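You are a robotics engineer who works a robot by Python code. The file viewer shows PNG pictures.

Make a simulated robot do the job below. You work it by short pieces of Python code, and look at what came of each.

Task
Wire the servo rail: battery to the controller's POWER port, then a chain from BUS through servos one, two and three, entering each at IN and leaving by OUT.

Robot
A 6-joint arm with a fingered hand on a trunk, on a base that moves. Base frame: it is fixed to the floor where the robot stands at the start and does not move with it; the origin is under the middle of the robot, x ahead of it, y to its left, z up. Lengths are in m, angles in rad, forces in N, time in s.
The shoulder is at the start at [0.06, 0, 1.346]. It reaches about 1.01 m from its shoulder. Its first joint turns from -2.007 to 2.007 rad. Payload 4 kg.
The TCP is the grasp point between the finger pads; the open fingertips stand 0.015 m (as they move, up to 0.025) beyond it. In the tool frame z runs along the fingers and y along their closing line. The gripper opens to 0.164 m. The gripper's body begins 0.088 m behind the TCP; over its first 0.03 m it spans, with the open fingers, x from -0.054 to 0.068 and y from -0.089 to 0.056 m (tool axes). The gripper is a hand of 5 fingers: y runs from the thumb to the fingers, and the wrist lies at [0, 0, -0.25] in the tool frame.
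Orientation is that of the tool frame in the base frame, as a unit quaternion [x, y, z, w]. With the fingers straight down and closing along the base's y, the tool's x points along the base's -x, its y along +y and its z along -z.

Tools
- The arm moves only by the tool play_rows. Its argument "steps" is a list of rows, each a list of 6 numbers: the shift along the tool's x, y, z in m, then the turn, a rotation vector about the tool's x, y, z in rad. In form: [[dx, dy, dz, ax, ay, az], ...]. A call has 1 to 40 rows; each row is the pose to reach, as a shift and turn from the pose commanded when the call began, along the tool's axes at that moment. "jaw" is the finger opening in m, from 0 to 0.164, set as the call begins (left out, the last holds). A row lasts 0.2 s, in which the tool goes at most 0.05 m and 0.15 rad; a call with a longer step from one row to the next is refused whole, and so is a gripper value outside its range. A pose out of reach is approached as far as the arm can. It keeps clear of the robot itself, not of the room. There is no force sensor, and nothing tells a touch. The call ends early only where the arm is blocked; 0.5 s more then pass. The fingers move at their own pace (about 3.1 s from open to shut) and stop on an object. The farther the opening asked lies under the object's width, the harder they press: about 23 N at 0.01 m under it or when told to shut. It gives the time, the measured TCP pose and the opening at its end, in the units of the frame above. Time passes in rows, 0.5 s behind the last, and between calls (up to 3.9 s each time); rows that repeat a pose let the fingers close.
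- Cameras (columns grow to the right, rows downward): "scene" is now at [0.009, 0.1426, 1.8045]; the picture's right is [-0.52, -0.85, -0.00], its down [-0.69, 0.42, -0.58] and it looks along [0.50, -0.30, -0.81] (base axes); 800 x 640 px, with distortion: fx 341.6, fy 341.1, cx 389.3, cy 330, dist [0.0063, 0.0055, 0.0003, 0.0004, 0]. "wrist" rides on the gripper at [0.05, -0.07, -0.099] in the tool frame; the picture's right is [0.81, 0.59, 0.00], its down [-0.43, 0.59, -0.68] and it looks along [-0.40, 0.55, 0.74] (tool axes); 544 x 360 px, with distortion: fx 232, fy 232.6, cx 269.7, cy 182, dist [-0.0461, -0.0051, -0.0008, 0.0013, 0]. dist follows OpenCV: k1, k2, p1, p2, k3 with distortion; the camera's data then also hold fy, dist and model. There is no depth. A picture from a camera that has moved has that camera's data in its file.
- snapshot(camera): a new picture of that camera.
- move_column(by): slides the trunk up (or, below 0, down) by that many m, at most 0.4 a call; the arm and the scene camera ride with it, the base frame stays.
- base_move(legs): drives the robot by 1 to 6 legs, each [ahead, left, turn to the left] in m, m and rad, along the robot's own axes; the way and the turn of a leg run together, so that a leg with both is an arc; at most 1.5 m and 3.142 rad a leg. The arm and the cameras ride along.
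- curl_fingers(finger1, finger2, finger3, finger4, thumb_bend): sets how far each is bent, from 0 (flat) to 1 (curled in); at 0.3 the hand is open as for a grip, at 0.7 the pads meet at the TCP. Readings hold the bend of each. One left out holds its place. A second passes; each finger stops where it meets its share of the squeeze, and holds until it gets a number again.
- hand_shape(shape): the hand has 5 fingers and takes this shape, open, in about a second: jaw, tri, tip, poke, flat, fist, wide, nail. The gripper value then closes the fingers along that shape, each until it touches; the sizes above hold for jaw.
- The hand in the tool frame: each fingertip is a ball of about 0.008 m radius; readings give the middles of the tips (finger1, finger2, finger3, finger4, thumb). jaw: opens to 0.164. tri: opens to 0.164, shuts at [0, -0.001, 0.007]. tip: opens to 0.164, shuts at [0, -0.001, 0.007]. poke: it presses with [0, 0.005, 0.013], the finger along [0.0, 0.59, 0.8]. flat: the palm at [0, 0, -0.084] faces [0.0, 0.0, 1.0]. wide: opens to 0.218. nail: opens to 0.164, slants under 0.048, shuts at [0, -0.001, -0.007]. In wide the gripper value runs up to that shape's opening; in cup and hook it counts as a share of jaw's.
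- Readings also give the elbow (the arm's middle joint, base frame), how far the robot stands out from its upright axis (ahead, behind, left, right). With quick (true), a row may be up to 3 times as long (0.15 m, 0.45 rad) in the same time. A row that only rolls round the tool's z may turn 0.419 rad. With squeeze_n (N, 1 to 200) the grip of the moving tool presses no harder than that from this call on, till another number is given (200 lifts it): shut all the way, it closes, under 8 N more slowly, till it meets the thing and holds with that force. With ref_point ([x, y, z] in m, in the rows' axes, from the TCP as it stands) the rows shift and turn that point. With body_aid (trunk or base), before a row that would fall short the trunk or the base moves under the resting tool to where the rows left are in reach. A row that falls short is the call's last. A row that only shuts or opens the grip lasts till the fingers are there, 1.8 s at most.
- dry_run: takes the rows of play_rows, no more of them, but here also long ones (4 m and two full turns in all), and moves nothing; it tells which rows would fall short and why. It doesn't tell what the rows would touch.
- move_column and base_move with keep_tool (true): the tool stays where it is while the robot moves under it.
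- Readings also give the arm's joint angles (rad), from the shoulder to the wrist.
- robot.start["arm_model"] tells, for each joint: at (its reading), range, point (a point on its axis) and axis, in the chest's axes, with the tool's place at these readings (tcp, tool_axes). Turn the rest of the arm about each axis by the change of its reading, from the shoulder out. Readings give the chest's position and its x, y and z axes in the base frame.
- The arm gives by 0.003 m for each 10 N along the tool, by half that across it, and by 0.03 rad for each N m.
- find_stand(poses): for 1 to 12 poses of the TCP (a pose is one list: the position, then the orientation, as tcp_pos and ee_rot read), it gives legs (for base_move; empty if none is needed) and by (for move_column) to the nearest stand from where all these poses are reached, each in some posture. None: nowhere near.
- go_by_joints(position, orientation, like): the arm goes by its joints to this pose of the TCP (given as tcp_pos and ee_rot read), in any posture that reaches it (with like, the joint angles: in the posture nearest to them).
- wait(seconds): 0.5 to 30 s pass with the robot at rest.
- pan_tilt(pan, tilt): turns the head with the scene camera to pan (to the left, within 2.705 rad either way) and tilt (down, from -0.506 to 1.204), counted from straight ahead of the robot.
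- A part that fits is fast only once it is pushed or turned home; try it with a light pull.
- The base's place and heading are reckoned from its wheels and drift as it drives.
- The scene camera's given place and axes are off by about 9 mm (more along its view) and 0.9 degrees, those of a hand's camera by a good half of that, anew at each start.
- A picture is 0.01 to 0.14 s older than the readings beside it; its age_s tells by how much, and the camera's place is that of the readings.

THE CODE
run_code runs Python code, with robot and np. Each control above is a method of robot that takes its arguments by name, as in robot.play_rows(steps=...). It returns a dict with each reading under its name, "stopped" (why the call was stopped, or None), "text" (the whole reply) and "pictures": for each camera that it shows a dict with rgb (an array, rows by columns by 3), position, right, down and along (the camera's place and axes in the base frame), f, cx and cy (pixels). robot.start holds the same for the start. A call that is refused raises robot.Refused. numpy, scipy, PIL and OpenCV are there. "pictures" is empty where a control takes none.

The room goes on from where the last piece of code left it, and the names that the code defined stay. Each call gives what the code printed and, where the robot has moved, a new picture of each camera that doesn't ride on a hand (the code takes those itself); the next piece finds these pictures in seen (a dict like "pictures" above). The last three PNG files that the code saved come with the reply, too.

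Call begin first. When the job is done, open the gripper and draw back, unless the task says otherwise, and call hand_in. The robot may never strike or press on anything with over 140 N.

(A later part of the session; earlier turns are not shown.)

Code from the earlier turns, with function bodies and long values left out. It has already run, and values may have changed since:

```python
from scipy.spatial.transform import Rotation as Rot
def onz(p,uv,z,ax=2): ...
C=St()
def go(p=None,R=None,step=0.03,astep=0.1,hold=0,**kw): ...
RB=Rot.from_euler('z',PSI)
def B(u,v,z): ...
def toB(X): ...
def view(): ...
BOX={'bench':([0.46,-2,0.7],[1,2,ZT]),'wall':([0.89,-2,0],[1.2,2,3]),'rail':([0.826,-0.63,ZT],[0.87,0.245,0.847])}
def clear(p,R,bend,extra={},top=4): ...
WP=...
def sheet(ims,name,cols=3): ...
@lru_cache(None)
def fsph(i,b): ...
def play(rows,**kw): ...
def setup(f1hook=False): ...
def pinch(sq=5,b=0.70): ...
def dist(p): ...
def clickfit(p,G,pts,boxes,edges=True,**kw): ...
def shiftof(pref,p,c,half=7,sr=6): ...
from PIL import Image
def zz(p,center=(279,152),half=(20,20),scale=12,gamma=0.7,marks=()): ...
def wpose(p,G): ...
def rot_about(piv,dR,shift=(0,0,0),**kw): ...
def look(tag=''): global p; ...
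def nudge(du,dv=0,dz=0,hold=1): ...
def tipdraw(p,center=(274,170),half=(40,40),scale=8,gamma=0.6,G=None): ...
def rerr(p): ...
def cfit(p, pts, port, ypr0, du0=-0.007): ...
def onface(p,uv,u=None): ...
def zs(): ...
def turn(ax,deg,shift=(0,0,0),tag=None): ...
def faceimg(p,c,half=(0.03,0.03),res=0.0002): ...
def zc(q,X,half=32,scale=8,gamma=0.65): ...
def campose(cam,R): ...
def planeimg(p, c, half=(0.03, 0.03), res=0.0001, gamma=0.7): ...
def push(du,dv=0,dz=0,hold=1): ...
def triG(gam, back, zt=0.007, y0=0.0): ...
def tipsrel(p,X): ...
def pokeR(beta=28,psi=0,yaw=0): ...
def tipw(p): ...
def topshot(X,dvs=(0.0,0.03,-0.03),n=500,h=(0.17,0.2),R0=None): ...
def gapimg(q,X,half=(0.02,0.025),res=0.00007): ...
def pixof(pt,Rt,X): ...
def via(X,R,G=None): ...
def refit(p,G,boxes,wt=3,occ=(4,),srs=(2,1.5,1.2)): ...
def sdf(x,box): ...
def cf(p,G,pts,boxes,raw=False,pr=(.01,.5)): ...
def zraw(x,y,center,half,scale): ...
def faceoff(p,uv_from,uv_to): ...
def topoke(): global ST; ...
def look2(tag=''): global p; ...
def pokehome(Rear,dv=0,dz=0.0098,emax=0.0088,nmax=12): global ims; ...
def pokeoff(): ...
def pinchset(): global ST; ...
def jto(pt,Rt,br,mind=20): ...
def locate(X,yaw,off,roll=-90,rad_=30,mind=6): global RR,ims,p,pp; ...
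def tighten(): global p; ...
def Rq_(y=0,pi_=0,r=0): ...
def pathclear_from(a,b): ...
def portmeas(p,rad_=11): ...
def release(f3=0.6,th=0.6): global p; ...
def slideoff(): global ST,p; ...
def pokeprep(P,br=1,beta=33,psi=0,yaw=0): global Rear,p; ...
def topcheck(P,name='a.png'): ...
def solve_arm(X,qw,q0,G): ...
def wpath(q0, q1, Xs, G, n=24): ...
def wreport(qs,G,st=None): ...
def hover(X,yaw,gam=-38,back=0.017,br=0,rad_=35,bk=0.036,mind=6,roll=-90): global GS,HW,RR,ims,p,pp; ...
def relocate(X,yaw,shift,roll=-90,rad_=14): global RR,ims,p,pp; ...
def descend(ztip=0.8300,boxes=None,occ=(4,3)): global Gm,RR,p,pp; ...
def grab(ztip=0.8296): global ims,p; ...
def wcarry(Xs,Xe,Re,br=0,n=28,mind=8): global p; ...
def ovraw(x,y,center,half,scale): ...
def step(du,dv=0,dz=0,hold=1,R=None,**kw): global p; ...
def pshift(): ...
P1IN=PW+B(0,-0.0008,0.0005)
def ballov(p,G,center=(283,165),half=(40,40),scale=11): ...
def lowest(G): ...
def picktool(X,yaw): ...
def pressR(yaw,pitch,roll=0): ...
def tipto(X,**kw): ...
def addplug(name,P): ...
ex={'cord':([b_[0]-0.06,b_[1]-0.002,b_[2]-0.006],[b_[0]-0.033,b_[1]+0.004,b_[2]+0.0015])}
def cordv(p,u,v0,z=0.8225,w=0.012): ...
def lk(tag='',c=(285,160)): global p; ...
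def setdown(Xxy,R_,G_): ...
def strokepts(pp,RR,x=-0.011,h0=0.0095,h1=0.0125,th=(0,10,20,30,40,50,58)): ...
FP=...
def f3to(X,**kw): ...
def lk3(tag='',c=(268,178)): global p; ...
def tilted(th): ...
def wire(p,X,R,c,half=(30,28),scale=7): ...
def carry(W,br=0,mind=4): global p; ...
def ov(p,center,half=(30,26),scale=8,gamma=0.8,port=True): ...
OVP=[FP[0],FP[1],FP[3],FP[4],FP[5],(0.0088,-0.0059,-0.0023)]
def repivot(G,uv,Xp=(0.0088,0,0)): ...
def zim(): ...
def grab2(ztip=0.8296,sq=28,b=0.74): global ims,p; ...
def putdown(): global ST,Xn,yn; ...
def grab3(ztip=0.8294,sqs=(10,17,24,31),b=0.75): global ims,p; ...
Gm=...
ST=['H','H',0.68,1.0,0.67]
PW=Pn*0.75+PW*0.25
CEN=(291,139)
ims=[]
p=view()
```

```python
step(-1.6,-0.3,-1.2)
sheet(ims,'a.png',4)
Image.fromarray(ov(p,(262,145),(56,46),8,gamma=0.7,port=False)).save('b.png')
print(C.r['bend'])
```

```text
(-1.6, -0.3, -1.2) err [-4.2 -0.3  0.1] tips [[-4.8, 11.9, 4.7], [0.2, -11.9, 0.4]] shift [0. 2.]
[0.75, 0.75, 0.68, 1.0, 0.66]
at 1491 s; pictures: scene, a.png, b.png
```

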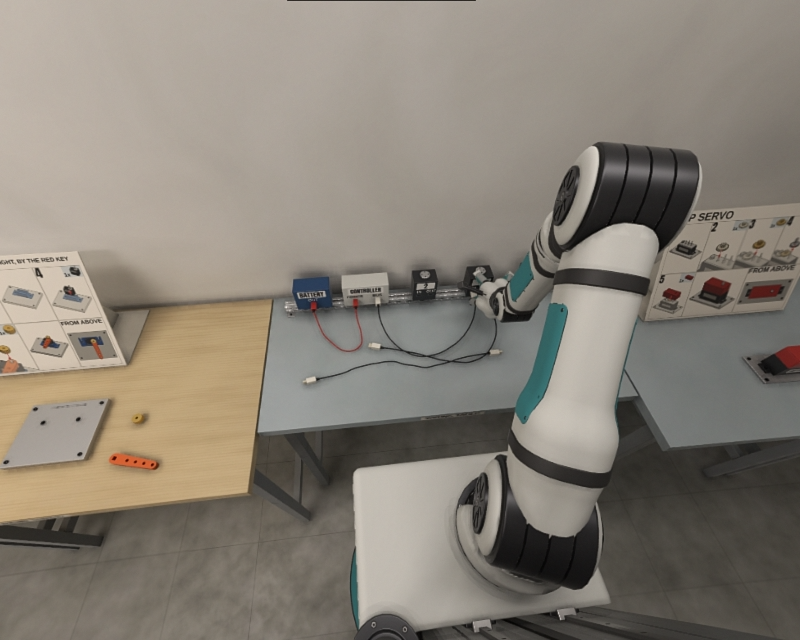

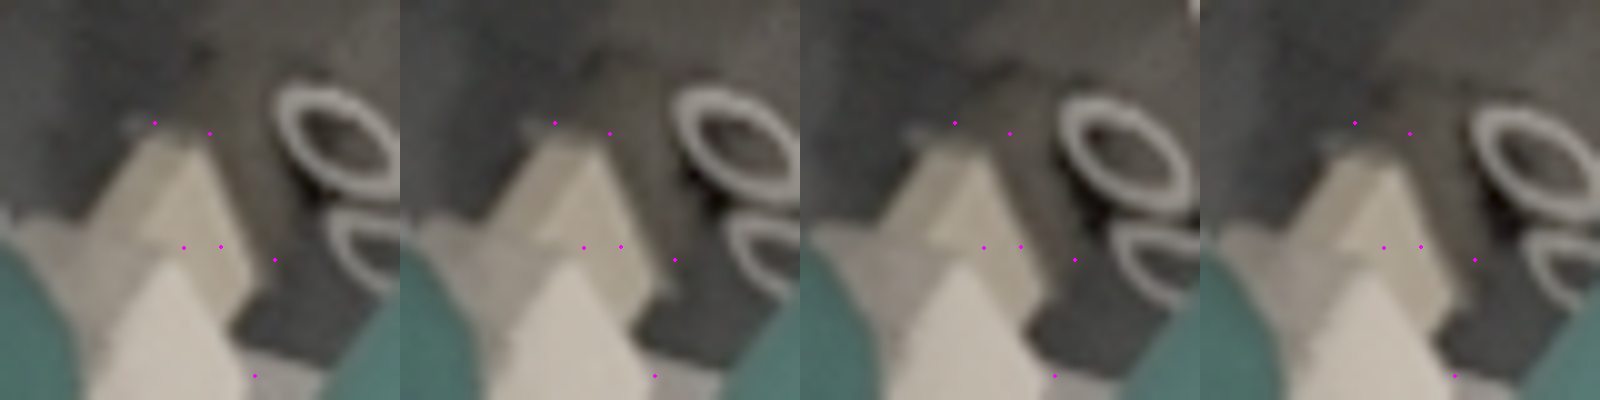

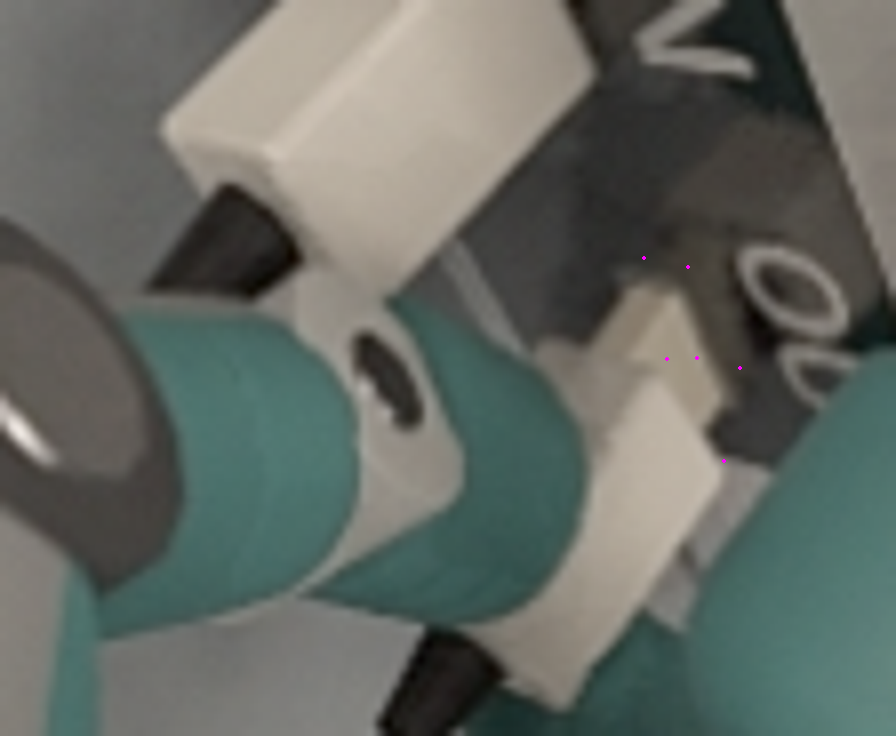

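```python
print(WP, FP, Gm[0], Gm[1].as_matrix() if hasattr(Gm[1],'as_matrix') else Gm[1])
step(-3.6,-0.3,-1.0)
Image.fromarray(ov(p,CEN,(22,22),20,gamma=0.6,port=False)).save('a.png')
Image.fromarray(ov(p,(262,145),(56,46),8,gamma=0.7,port=False)).save('b.png')
```

```text
[(array([-0.0238, -0.0061, -0.0065]), array([0.    , 0.0061, 0.0065])), (array([ 0.    , -0.0059, -0.0023]), array([0.0088, 0.0059, 0.0023]))] [(0, -0.0061, 0.0065), (0, 0.0061, 0.0065), (0, 0.0061, -0.0065), (0.0088, -0.0059, 0.0023), (0.0088, 0.0059, 0.0023), (0.0088, 0.0059, -0.0023), (-0.0238, -0.0061, 0.0065), (-0.0318, 0, 0)] [ 0.0083 -0.0012  0.0203] [[ 0.6899  0.1735  0.7028]
 [ 0.0047 -0.9719  0.2354]
 [ 0.7239 -0.1591 -0.6713]]
(-3.6, -0.3, -1.0) err [-1.1  0.7  0.2] tips [[-5.2, 14.7, 5.5], [0.1, -10.2, -0.2]] shift [2.8 4.2]
at 1492 s; pictures: scene, a.png, b.png
```

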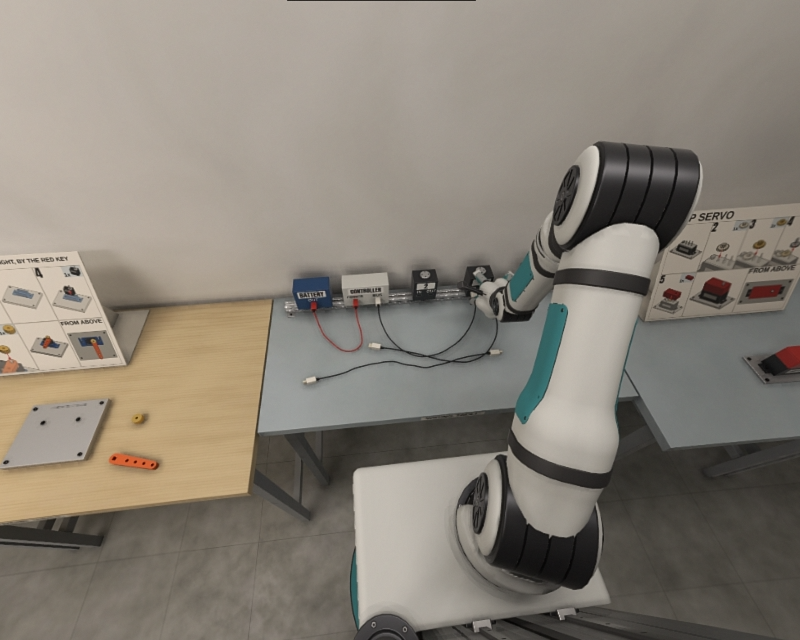

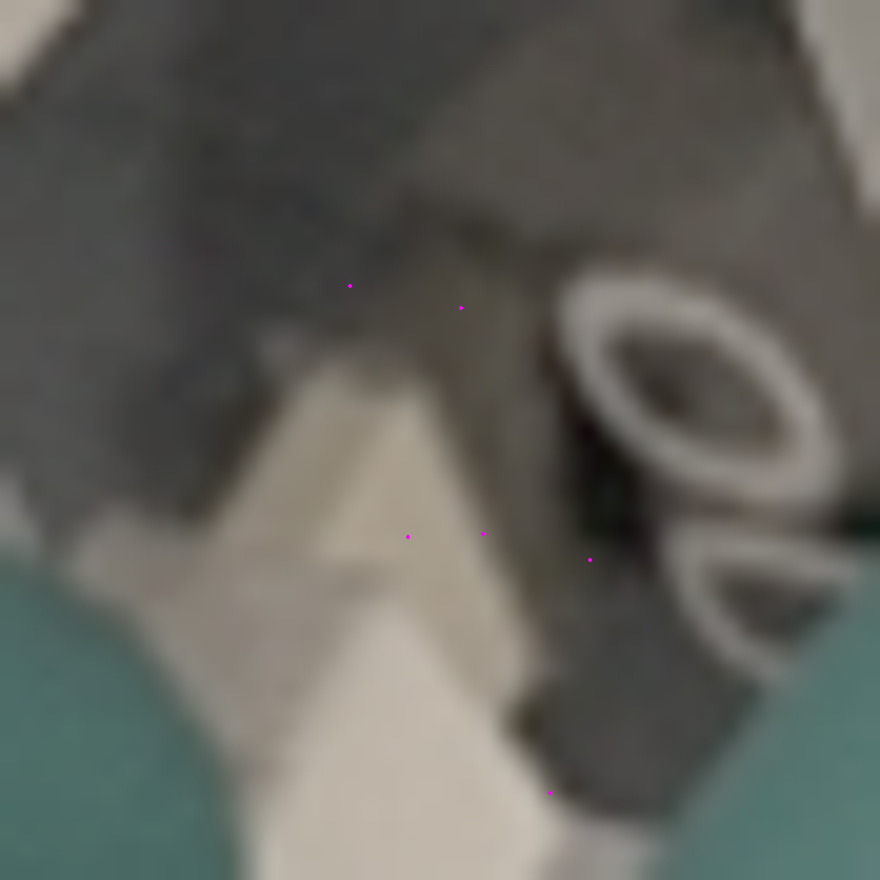

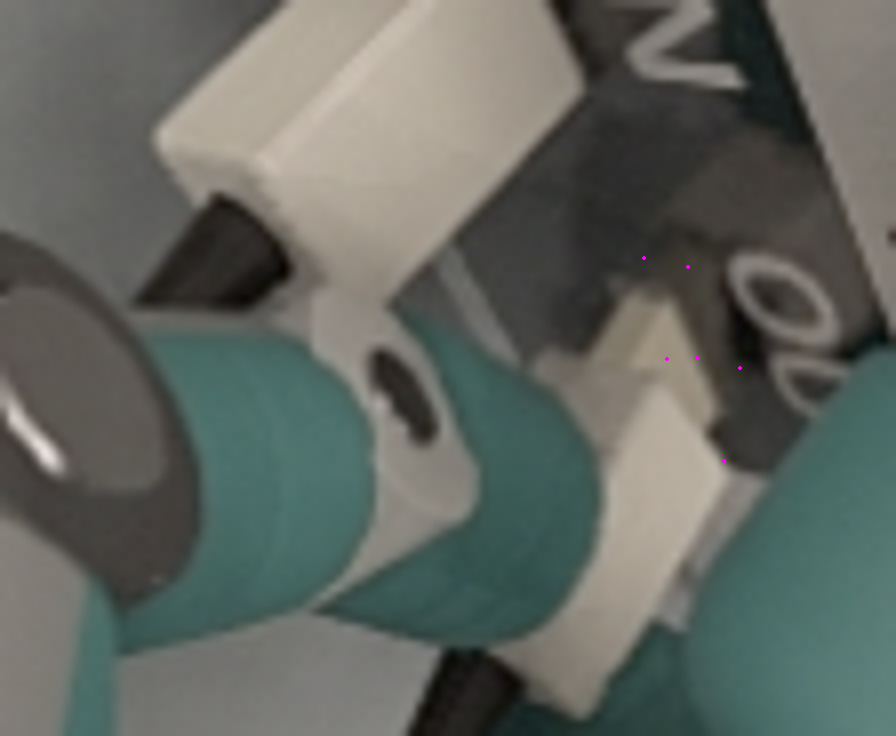

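```python
print({k:(np.round(v[0],4),np.round(v[1],4)) for k,v in BOX.items()})
pt=(p['pt']+p['pm'])/2
print(clear(pt,C.R,ST,extra=ex,top=8)); print(ex)
print(toB(PW), toB(P1IN), C.r['bend'])
```

```text
{'bench': (array([ 0.46, -2.  ,  0.7 ]), array([1.    , 2.    , 0.8205])), 'wall': (array([ 0.89, -2.  ,  0.  ]), array([1.2, 2. , 3. ])), 'rail': (array([ 0.826 , -0.63  ,  0.8205]), array([0.87 , 0.245, 0.847])), 'bat': (array([0.816 , 0.0985, 0.845 ]), array([0.872 , 0.2005, 0.92  ])), 'ctl': (array([ 0.816, -0.064,  0.845]), array([0.872, 0.07 , 0.92 ])), 's2': (array([ 0.816, -0.203,  0.845]), array([ 0.872, -0.133,  0.92 ])), 's1': (array([ 0.816, -0.363,  0.845]), array([ 0.872, -0.293,  0.92 ])), 's3': (array([ 0.816, -0.53 ,  0.845]), array([ 0.872, -0.46 ,  0.92 ])), 'p_pow': (array([0.7823, 0.0258, 0.862 ]), array([0.8163, 0.0398, 0.876 ])), 'p_bat': (array([0.7827, 0.1471, 0.8622]), array([0.8167, 0.1611, 0.8762])), 'p_bus': (array([ 0.7823, -0.037 ,  0.864 ]), array([ 0.8163, -0.023 ,  0.878 ])), 'p_1in': (array([ 0.79  , -0.3177,  0.8643]), array([ 0.8145, -0.3051,  0.8777])), 'b_1in': (array([ 0.7815, -0.3144,  0.868 ]), array([ 0.7905, -0.3084,  0.874 ]))}
[(-5.7, 'thumb_bend.1', 'b_1in'), (-4.3, 'thumb_bend.1', 'cord'), (-3.3, 'thumb_bend.2', 'p_1in'), (5.1, 'finger1.1', 's1'), (14.9, 'thumb_bend.2', 's1'), (17.2, 'finger2.1', 's1'), (19.1, 'finger3.2', 's1'), (19.2, 'finger4.0', 'cord')]
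{'cord': ([np.float64(0.7545300216971778), np.float64(-0.3133897844512663), np.float64(0.8650335423662447)], [np.float64(0.7815300216971777), np.float64(-0.3073897844512663), np.float64(0.8725335423662447)])}
[ 0.8135 -0.3448  0.8702] [ 0.8145 -0.3114  0.871 ] [0.75, 0.75, 0.67, 1.0, 0.66]
at 1492 s; pictures: none, as the robot has not moved
```

```python
def bp(x,y): return np.array([262-56+x/8-.5,145-46+y/8-.5])
def ap(x,y): return np.array([291-22+x/20-.5,139-22+y/20-.5])
print(OVP)
pts=[((0,-0.0061,0.0065),bp(732,478)),((0,0.0061,0.0065),ap(385,585)),((0,0.0061,-0.0065),ap(105,515)),((-0.0238,-0.0061,0.0065),bp(585,720)),((0,0.0059,0.0023),ap(310,555))]
Gn=cf(p,Gm,pts,WP,raw=True)
Xn=pt+C.R.apply(Gn[0]); print('plug front',(toB(Xn-PW)*1e3).round(1))
Gs=Gm; Gm=Gn; Image.fromarray(ov(p,CEN,(22,22),20,gamma=0.6,port=True)).save('a.png'); Gm=Gs
for b in (0.5,0.58,0.66,0.74):
    P_,r_=fsph(4,b); print(b,(P_[[0,4,5,9,10,14]]*1e3).round(0).tolist(),(r_[[0,5,10,14]]*1e3).round(1))
for b in (0.6,0.68,0.76,0.84):
    P_,r_=fsph(2,b); print(b,(P_[[0,4,5,9,10,14]]*1e3).round(0).tolist())
```

```text
[(0, -0.0061, 0.0065), (0, 0.0061, 0.0065), (0.0088, -0.0059, 0.0023), (0.0088, 0.0059, 0.0023), (0.0088, 0.0059, -0.0023), (0.0088, -0.0059, -0.0023)]
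res [ 0.3 -1.   1.  -0.1 -0.2  0.3 -0.3 -0.1 -0.2  0.5] sdf [np.float64(6.8), np.float64(6.8)] sd [0.5 0.6 0.7] [2.2 2.3 2.2]
  tip [14.3 -0.7 26.2] ypr [ 6.2  2.  -2.3] [[-20.4, -12.9, 2.8], [-19.1, 12.9, 5.7]]
plug front [-5.3 -0.7 -0.3]
0.5 [[-0.0, -50.0, -85.0], [-0.0, -66.0, -43.0], [-0.0, -65.0, -37.0], [-0.0, -62.0, -12.0], [-0.0, -60.0, -8.0], [-0.0, -50.0, 7.0]] [10.8  9.8  8.8  8. ]
0.58 [[-0.0, -49.0, -84.0], [-0.0, -60.0, -40.0], [-0.0, -58.0, -34.0], [-0.0, -49.0, -10.0], [-0.0, -46.0, -6.0], [-0.0, -34.0, 7.0]] [10.8  9.8  8.8  8. ]
0.66 [[-0.0, -46.0, -84.0], [-0.0, -48.0, -38.0], [-0.0, -45.0, -32.0], [-0.0, -33.0, -9.0], [-0.0, -30.0, -6.0], [-0.0, -16.0, 7.0]] [10.8  9.8  8.8  8. ]
0.74 [[-0.0, -45.0, -84.0], [-0.0, -39.0, -39.0], [-0.0, -35.0, -33.0], [-0.0, -19.0, -12.0], [-0.0, -15.0, -9.0], [-0.0, -1.0, 2.0]] [10.8  9.8  8.8  8. ]
0.6 [[-28.0, 39.0, -84.0], [-34.0, 47.0, -39.0], [-33.0, 45.0, -33.0], [-27.0, 37.0, -9.0], [-25.0, 35.0, -6.0], [-17.0, 24.0, 7.0]]
0.68 [[-27.0, 37.0, -84.0], [-26.0, 36.0, -38.0], [-24.0, 33.0, -32.0], [-16.0, 23.0, -10.0], [-15.0, 20.0, -6.0], [-7.0, 10.0, 7.0]]
0.76 [[-26.0, 36.0, -84.0], [-22.0, 31.0, -39.0], [-20.0, 27.0, -34.0], [-10.0, 14.0, -13.0], [-8.0, 11.0, -11.0], [1.0, -2.0, -1.0]]
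0.84 [[-26.0, 35.0, -84.0], [-21.0, 29.0, -39.0], [-18.0, 24.0, -35.0], [-6.0, 8.0, -19.0], [-3.0, 4.0, -18.0], [7.0, -10.0, -13.0]]
at 1492 s; pictures: a.png
```

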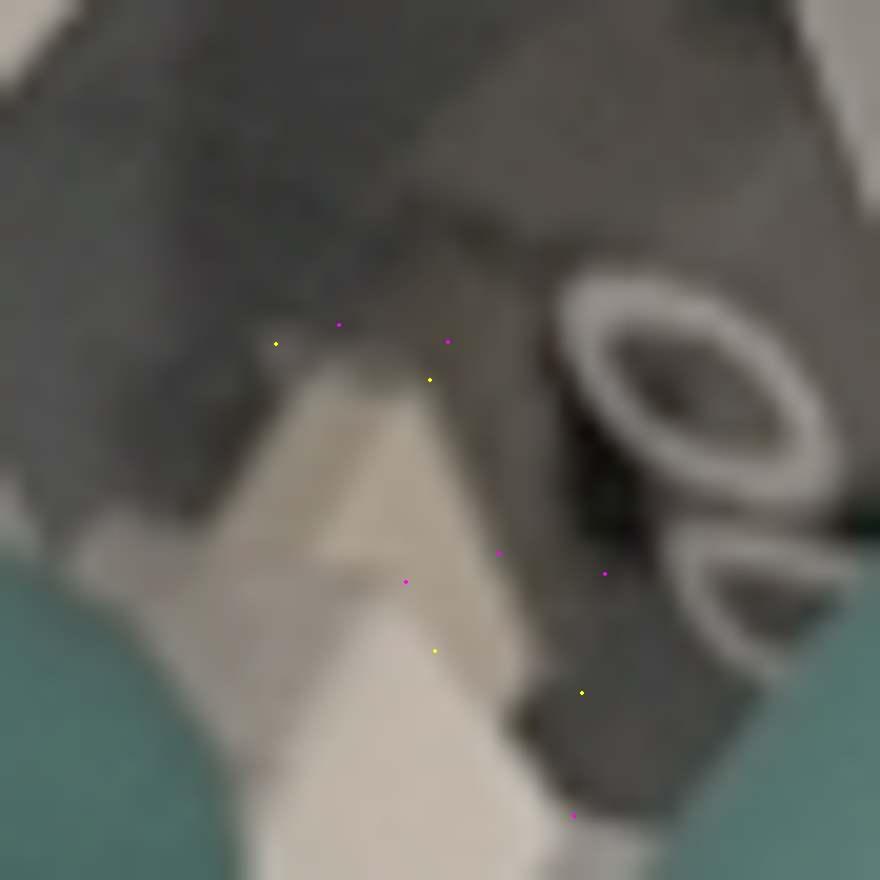

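```python
Tm=C.p+C.R.apply(p['tips'][[2,4]].mean(0))
for yw in (0,5,10,15,20):
  for dp in (0,-8):
    dR=Rot.from_rotvec([0,0,np.radians(yw)])*Rot.from_rotvec(B(0,1,0)*np.radians(dp))
    pt2=Tm+dR.apply(C.p-Tm)+B(0.002,0.002,0); R2=dR*C.R
    print(yw,dp,clear(pt2,R2,ST,extra=ex,top=5))
```

```text
0 0 [(-6.7, 'thumb_bend.2', 'b_1in'), (-6.4, 'thumb_bend.2', 'p_1in'), (-3.9, 'thumb_bend.1', 'cord'), (2.0, 'finger1.1', 's1'), (11.9, 'thumb_bend.2', 's1')]
0 -8 [(-7.1, 'thumb_bend.2', 'b_1in'), (-6.5, 'thumb_bend.2', 'p_1in'), (-5.0, 'thumb_bend.1', 'cord'), (8.9, 'finger1.1', 's1'), (11.2, 'thumb_bend.2', 's1')]
5 0 [(-6.2, 'thumb_bend.2', 'b_1in'), (-4.5, 'thumb_bend.1', 'cord'), (-4.5, 'thumb_bend.2', 'p_1in'), (4.6, 'finger1.1', 's1'), (11.7, 'finger2.1', 's1')]
5 -8 [(-7.0, 'thumb_bend.1', 'b_1in'), (-5.6, 'thumb_bend.1', 'cord'), (-4.5, 'thumb_bend.2', 'p_1in'), (11.3, 'finger1.1', 's1'), (12.6, 'thumb_bend.2', 's1')]
10 0 [(-5.5, 'thumb_bend.2', 'b_1in'), (-4.4, 'thumb_bend.1', 'cord'), (-2.2, 'thumb_bend.2', 'p_1in'), (7.2, 'finger1.1', 's1'), (9.5, 'finger2.1', 's1')]
10 -8 [(-5.8, 'thumb_bend.2', 'b_1in'), (-5.5, 'thumb_bend.1', 'cord'), (-2.3, 'thumb_bend.2', 'p_1in'), (13.9, 'finger1.1', 's1'), (13.9, 'finger3.2', 's1')]
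15 0 [(-4.1, 'thumb_bend.1', 'cord'), (-3.7, 'thumb_bend.2', 'b_1in'), (-0.5, 'thumb_bend.2', 'p_1in'), (7.2, 'finger2.1', 's1'), (9.8, 'finger1.1', 's1')]
15 -8 [(-5.0, 'thumb_bend.1', 'cord'), (-3.9, 'thumb_bend.2', 'b_1in'), (-0.7, 'thumb_bend.2', 'p_1in'), (13.1, 'finger3.2', 's1'), (13.7, 'finger2.1', 's1')]
20 0 [(-3.2, 'thumb_bend.1', 'cord'), (-1.3, 'thumb_bend.2', 'b_1in'), (1.3, 'thumb_bend.2', 'p_1in'), (5.0, 'finger2.1', 's1'), (12.6, 'finger1.1', 's1')]
20 -8 [(-4.0, 'thumb_bend.1', 'cord'), (-1.4, 'thumb_bend.2', 'b_1in'), (1.0, 'thumb_bend.2', 'p_1in'), (11.5, 'finger2.1', 's1'), (12.4, 'finger3.2', 's1')]
at 1492 s; pictures: none, as the robot has not moved
```

```python
Gm=Gn; ims=[]
def lk(tag=''):
    global p
    p=view(); e=toB((p['pt']+p['pm'])/2-C.p)*1e3
    print(tag,'err',e.round(1),'tips',(p['tips'][[2,4]]*1e3).round(1).tolist(),C.r['bend'])
    ims.append(ov(p,(270,148),(44,42),6,gamma=0.7,port=False))
lk('start')
for sq in (23,18):
    play([(C.p,C.R)]*3,squeeze_n=sq); lk(sq)
sheet(ims,'a.png',3)
```

```text
start err [-1.1  0.7  0.2] tips [[-5.2, 14.7, 5.5], [0.1, -10.2, -0.2]] [0.75, 0.75, 0.67, 1.0, 0.66]
23 err [-2.5 -0.6 -0.1] tips [[-5.2, 11.7, 5.2], [-0.2, -12.3, 0.1]] [0.75, 0.75, 0.68, 1.0, 0.65]
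18 err [-2.6 -0.1 -0. ] tips [[-5.1, 13.3, 5.1], [0.4, -10.3, 0.8]] [0.75, 0.75, 0.68, 1.0, 0.66]
at 1494 s; pictures: scene, a.png
```

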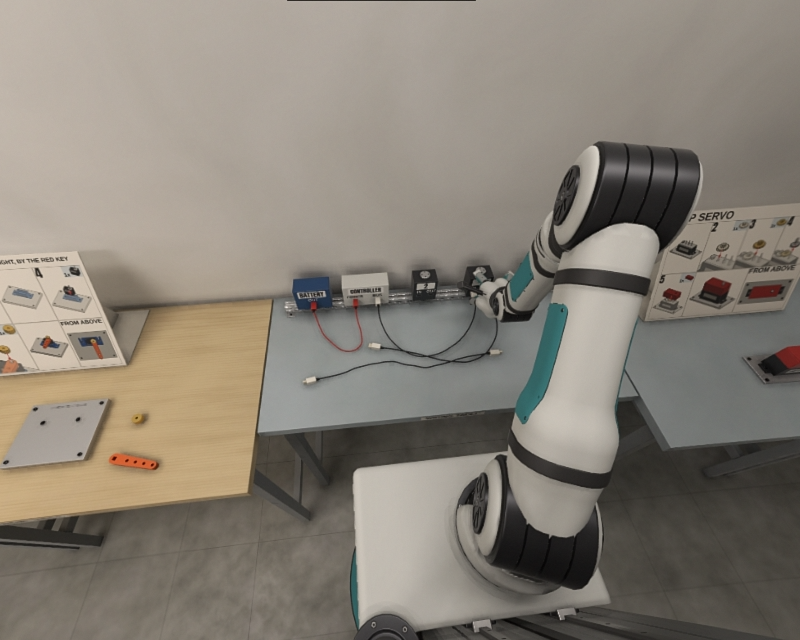

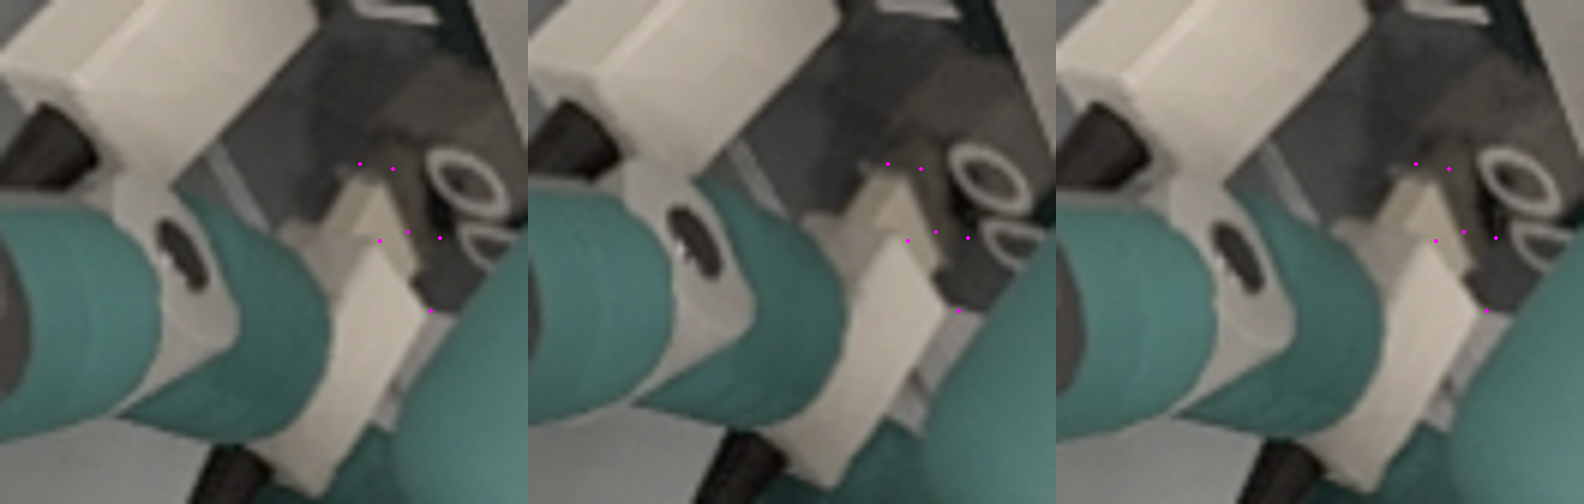

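```python
ims=[]
def yawpinch(deg,du=0,dv=0,dz=0):
    Tm=C.p+C.R.apply(np.array([-0.0024,0.0,0.003])); dR=Rot.from_rotvec([0,0,np.radians(deg)])
    go(Tm+dR.apply(C.p-Tm)+B(du,dv,dz)*1e-3,dR*C.R,step=0.003,astep=0.03,hold=1)
for k in range(3):
    yawpinch(3,0,0.5); lk(k)
sheet(ims,'a.png',3)
```

```text
0 err [-1.9  0.4  1.2] tips [[-5.5, 14.2, 5.9], [0.2, -9.0, 0.2]] [0.75, 0.75, 0.67, 1.0, 0.66]
1 err [-1.2 -0.4  0.6] tips [[-6.3, 13.5, 5.5], [0.2, -9.0, 0.2]] [0.75, 0.75, 0.67, 1.0, 0.66]
2 err [-1.7 -1.7  1. ] tips [[-6.3, 13.5, 5.5], [0.2, -9.0, 0.2]] [0.75, 0.75, 0.67, 1.0, 0.66]
at 1496 s; pictures: scene, a.png
```

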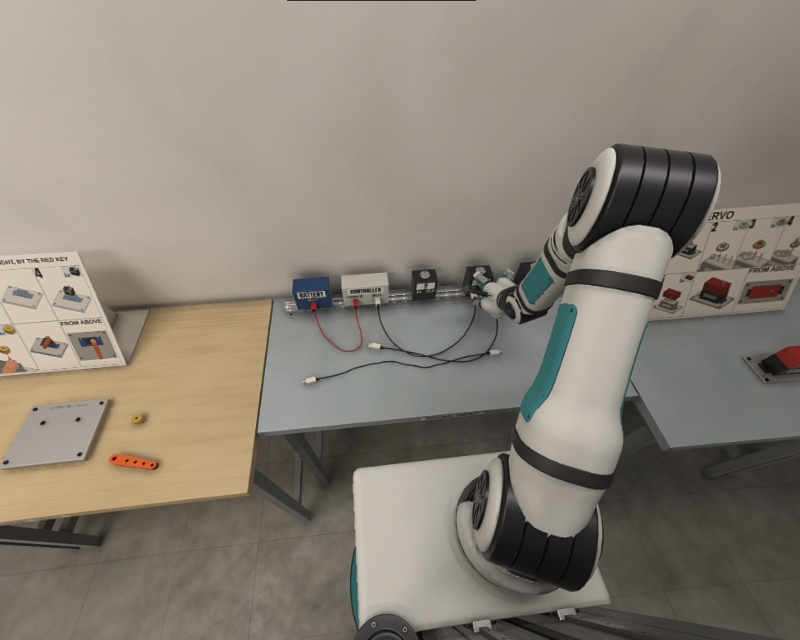

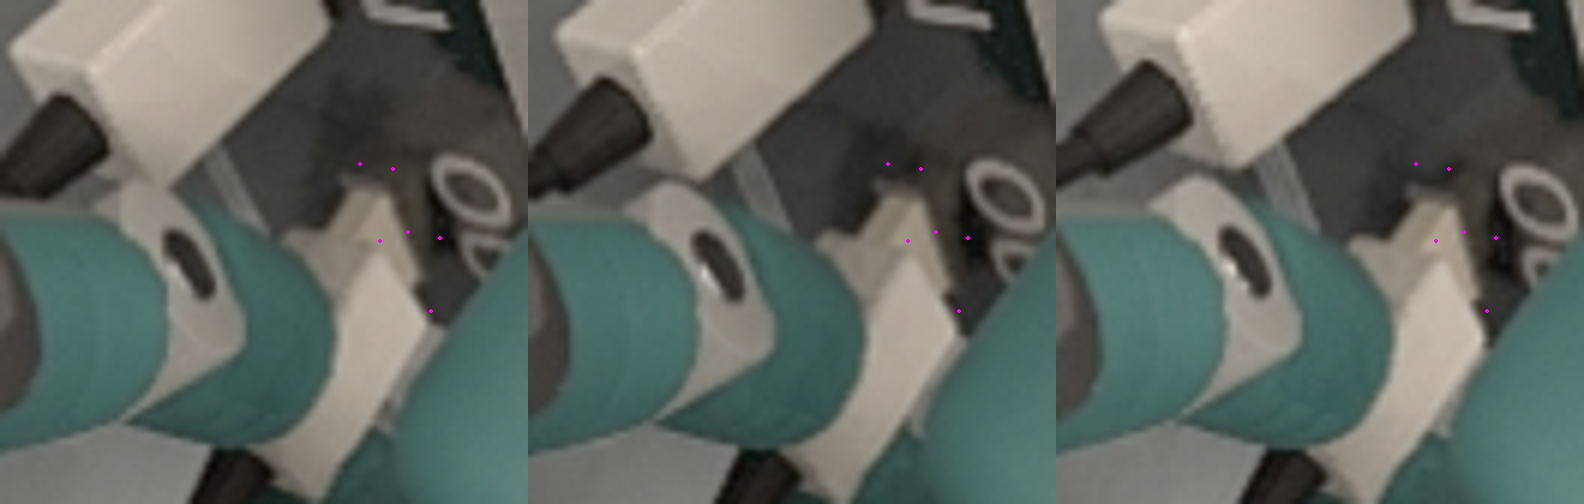

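```python
Image.fromarray(ov(p,CEN,(22,22),20,gamma=0.6,port=True)).save('a.png')
Image.fromarray(ov(p,(270,160),(44,44),10,gamma=0.7,port=False)).save('b.png')
```

```text
at 1496 s; pictures: a.png, b.png
```

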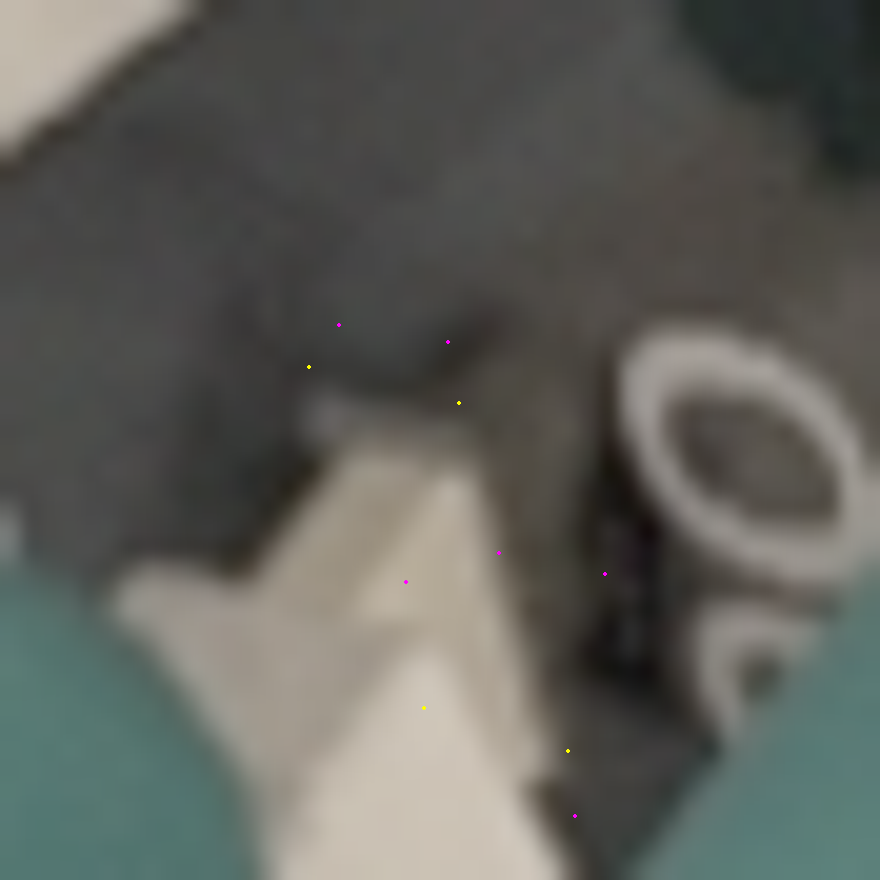

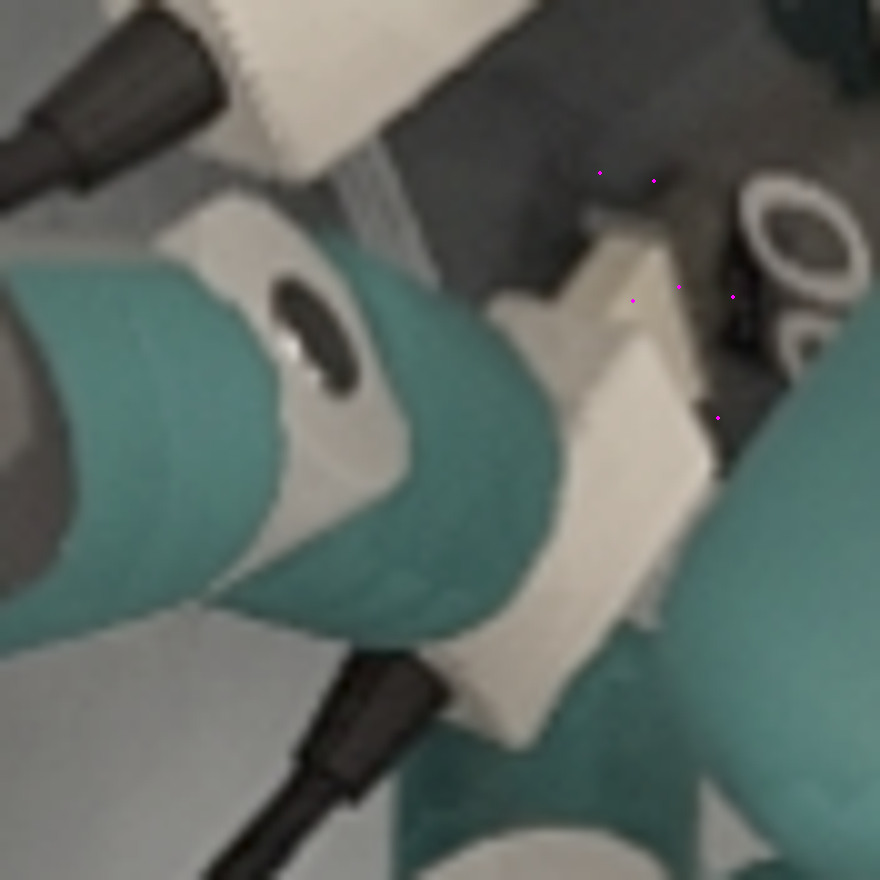

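```python
def bp2(x,y): return np.array([270-44+x/10-.5,160-44+y/10-.5])
pts=[((0,-0.0061,0.0065),bp2(722,465)),((0,0.0061,0.0065),ap(425,640)),((0,0.0061,-0.0065),ap(120,565)),((-0.0238,-0.0061,0.0065),bp2(525,755)),((0,0.0059,0.0023),ap(350,618)),((-0.0318,0,0),bp2(325,775))]
Gn=cf(p,Gm,pts,WP,raw=True); pt=(p['pt']+p['pm'])/2
Xn=pt+C.R.apply(Gn[0]); print('plug front',(toB(Xn-PW)*1e3).round(1),'tip',(toB(pt+C.R.apply(Gn[0]+Gn[1]@[0.0088,0,0])-PW)*1e3).round(1))
Gm=Gn; Image.fromarray(ov(p,(270,160),(44,44),10,gamma=0.7,port=True)).save('b.png')
```

```text
res [-0.1 -0.9  0.6  0.   0.3  0.3 -0.5 -0.1 -0.7  0.2  0.2  0. ] sdf [np.float64(5.9), np.float64(5.7)] sd [0.4 0.5 0.5] [2.  1.7 1.9]
  tip [13.6  1.6 25. ] ypr [10.6  2.5 -1. ] [[-18.9, -12.0, 1.1], [-18.4, 11.8, 4.4]]
plug front [-7.  -0.3  1.4] tip [1.6 1.3 1.1]
at 1496 s; pictures: b.png
```

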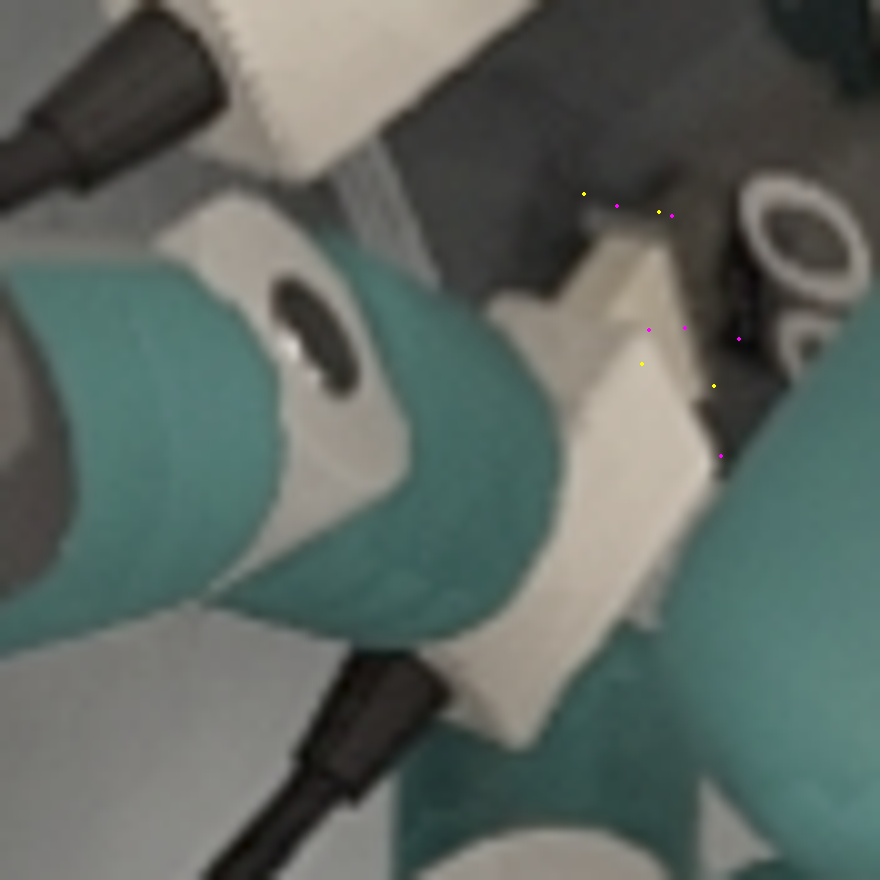

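```python
ims=[]
for k in range(2):
    yawpinch(0,0.6,1.2,-0.3); lk(k)
sheet(ims,'a.png',3)
```

```text
0 err [-2.3 -1.8 -0.4] tips [[-6.3, 13.5, 5.5], [0.2, -9.0, 0.2]] [0.75, 0.75, 0.67, 1.0, 0.67]
1 err [-1.8 -1.1  0.3] tips [[-6.2, 15.1, 6.7], [0.2, -9.0, 0.2]] [0.75, 0.75, 0.67, 1.0, 0.67]
at 1497 s; pictures: scene, a.png
```

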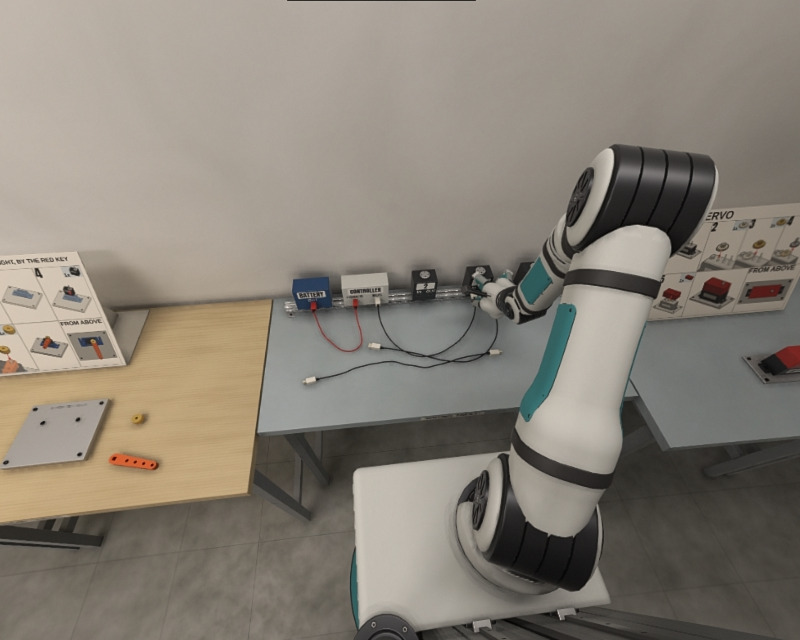

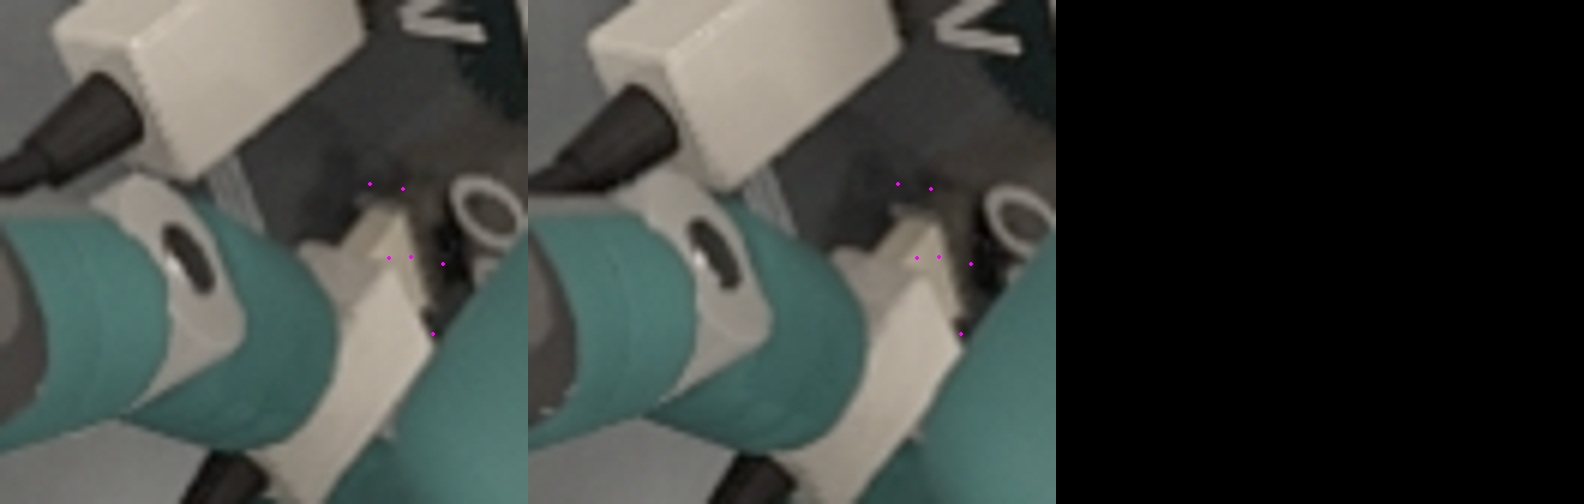

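```python
Image.fromarray(ov(p,(291,149),(22,22),20,gamma=0.6,port=False)).save('a.png')
Image.fromarray(ov(p,(270,160),(44,44),10,gamma=0.7,port=False)).save('b.png')
```

```text
at 1497 s; pictures: a.png, b.png
```

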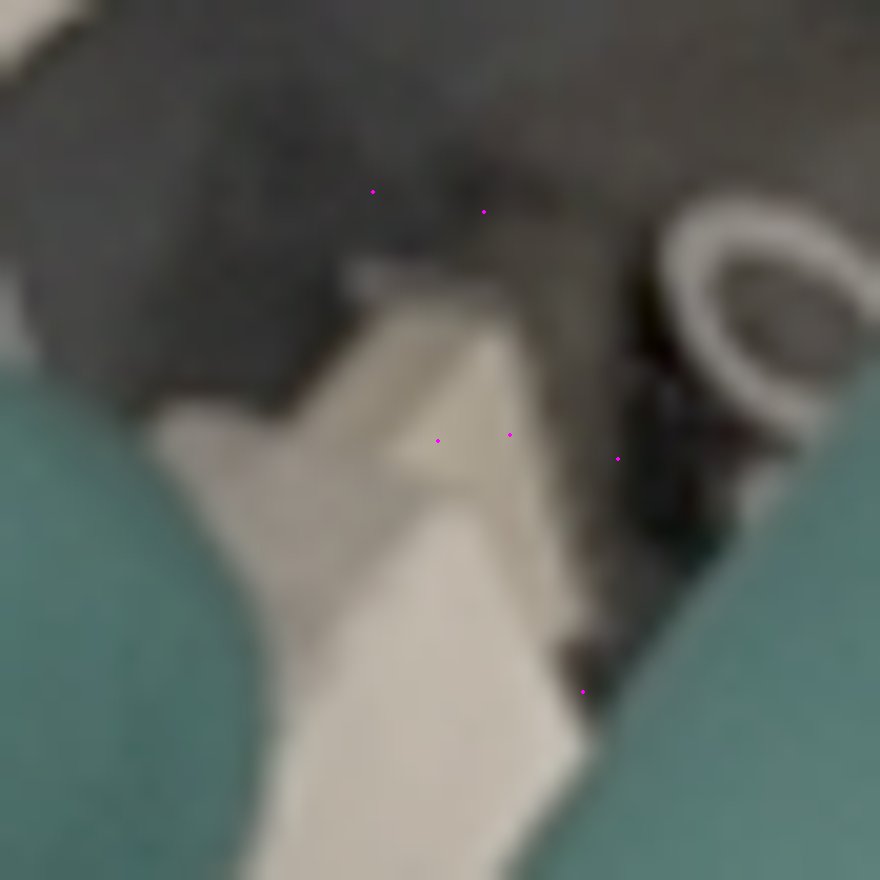

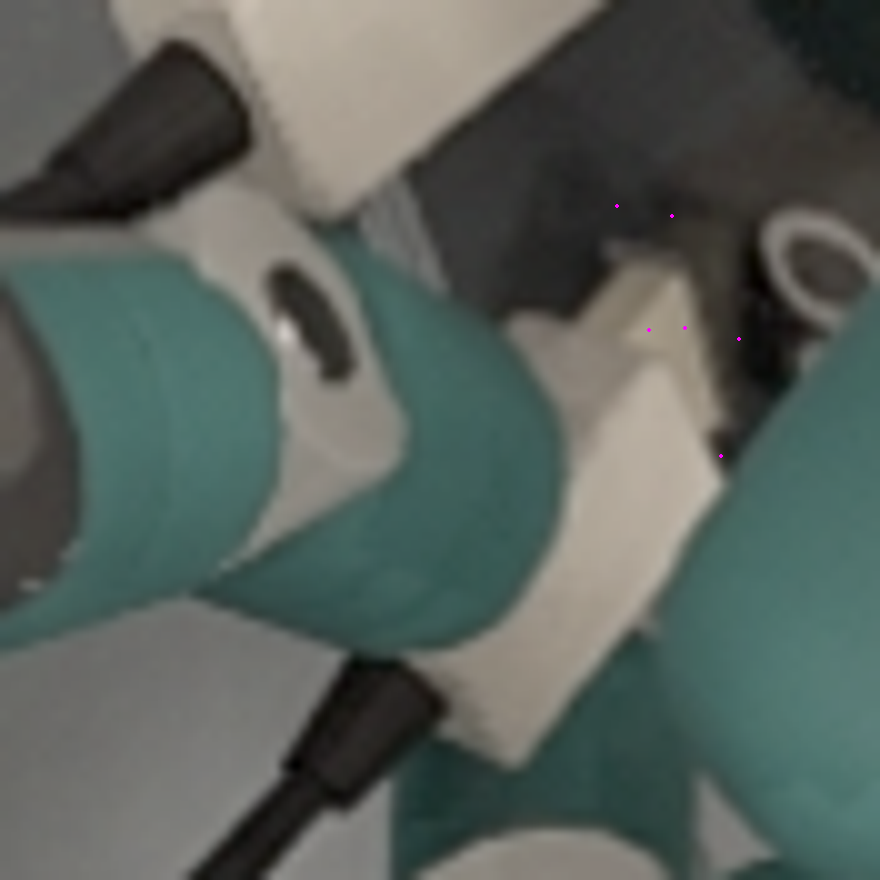

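```python
def ap2(x,y): return np.array([291-22+x/20-.5,149-22+y/20-.5])
def refit(pts):
    global Gm
    Gn=cf(p,Gm,pts,WP,raw=True); pt=(p['pt']+p['pm'])/2
    Xn=pt+C.R.apply(Gn[0]); print('plug front',(toB(Xn-PW)*1e3).round(1),'tip',(toB(pt+C.R.apply(Gn[0]+Gn[1]@[0.0088,0,0])-PW)*1e3).round(1)); Gm=Gn
refit([((0,-0.0061,0.0065),ap2(600,750)),((0,0.0061,0.0065),ap2(462,495)),((0,0.0061,-0.0065),ap2(160,405)),((-0.0238,-0.0061,0.0065),bp2(517,772)),((0,0.0059,0.0023),ap2(385,462)),((-0.0318,0,0),bp2(315,785))])
Image.fromarray(ov(p,(270,160),(44,44),10,gamma=0.7,port=True)).save('b.png')
print(clear((p['pt']+p['pm'])/2,C.R,ST,extra=ex,top=6))
```

```text
res [ 0.1 -0.1  0.2 -0.1  0.1 -0.  -0.4  0.  -0.9  0.3  0.4 -0.1] sdf [np.float64(6.8), np.float64(6.6)] sd [0.3 0.4 0.5] [1.5 1.5 1.4]
  tip [14.   3.3 23.9] ypr [ 9.3 -0.2 -0.3] [[-17.0, -12.9, 0.8], [-18.0, 12.7, 4.2]]
plug front [-6.3  1.4  1.1] tip [2.4 2.8 1.1]
[(-5.7, 'thumb_bend.2', 'b_1in'), (-4.8, 'thumb_bend.2', 'cord'), (-1.6, 'thumb_bend.2', 'p_1in'), (8.9, 'finger1.1', 's1'), (11.7, 'finger2.1', 's1'), (16.6, 'thumb_bend.2', 's1')]
at 1497 s; pictures: b.png
```

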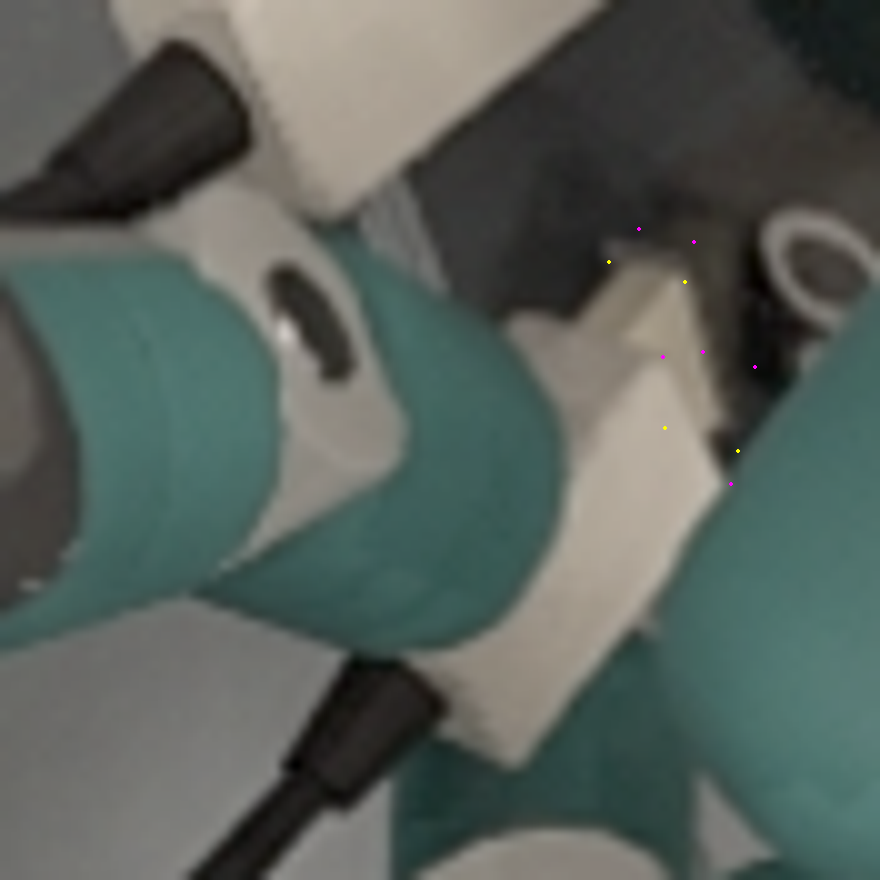

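```python
def edgeyaw(a,b,z=0.8772):
    A=toB(onz(p,a,z)); Bq=toB(onz(p,b,z)); d=Bq-A; return np.round(A,4),np.round(Bq,4),round(np.degrees(np.arctan2(d[1],d[0])),1),round(np.linalg.norm(d)*1e3,1)
print(edgeyaw(bp2(335,222),bp2(605,0)))
print(edgeyaw(bp2(517,772),ap2(600,750)))
print((RB.inv()*p['Rt']).as_euler('ZYX',degrees=True),(RB.inv()*C.R).as_euler('ZYX',degrees=True))
```

```text
(array([ 0.7891, -0.3146,  0.8772]), array([ 0.8108, -0.3153,  0.8772]), np.float64(-2.0), np.float64(21.7))
(array([ 0.7855, -0.3535,  0.8772]), array([ 0.8087, -0.3496,  0.8772]), np.float64(9.7), np.float64(23.5))
[ 24.2594 -43.3723 161.4632] [ 23.9107 -43.7993 161.6863]
at 1497 s; pictures: none, as the robot has not moved
```

```python
ims=[]
play([(C.p,C.R)]*2,squeeze_n=23)
go(C.p+B(-0.004,-0.002,0),step=0.003,hold=1); lk('back4')
go(C.p+B(-0.012,-0.004,0),step=0.004,hold=1); lk('back16')
sheet(ims,'a.png',3)
Image.fromarray(p['rgb']).save('b.png')
```

```text
back4 err [ 0.2 -0.4  0.2] tips [[-7.2, 13.9, 7.1], [-0.2, -8.7, 2.1]] [0.75, 0.75, 0.66, 1.0, 0.67]
back16 err [-1.  -1.1  0.3] tips [[-8.1, 13.2, 7.0], [-0.3, -7.6, 3.0]] [0.75, 0.75, 0.67, 1.0, 0.68]
at 1500 s; pictures: scene, a.png, b.png
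```

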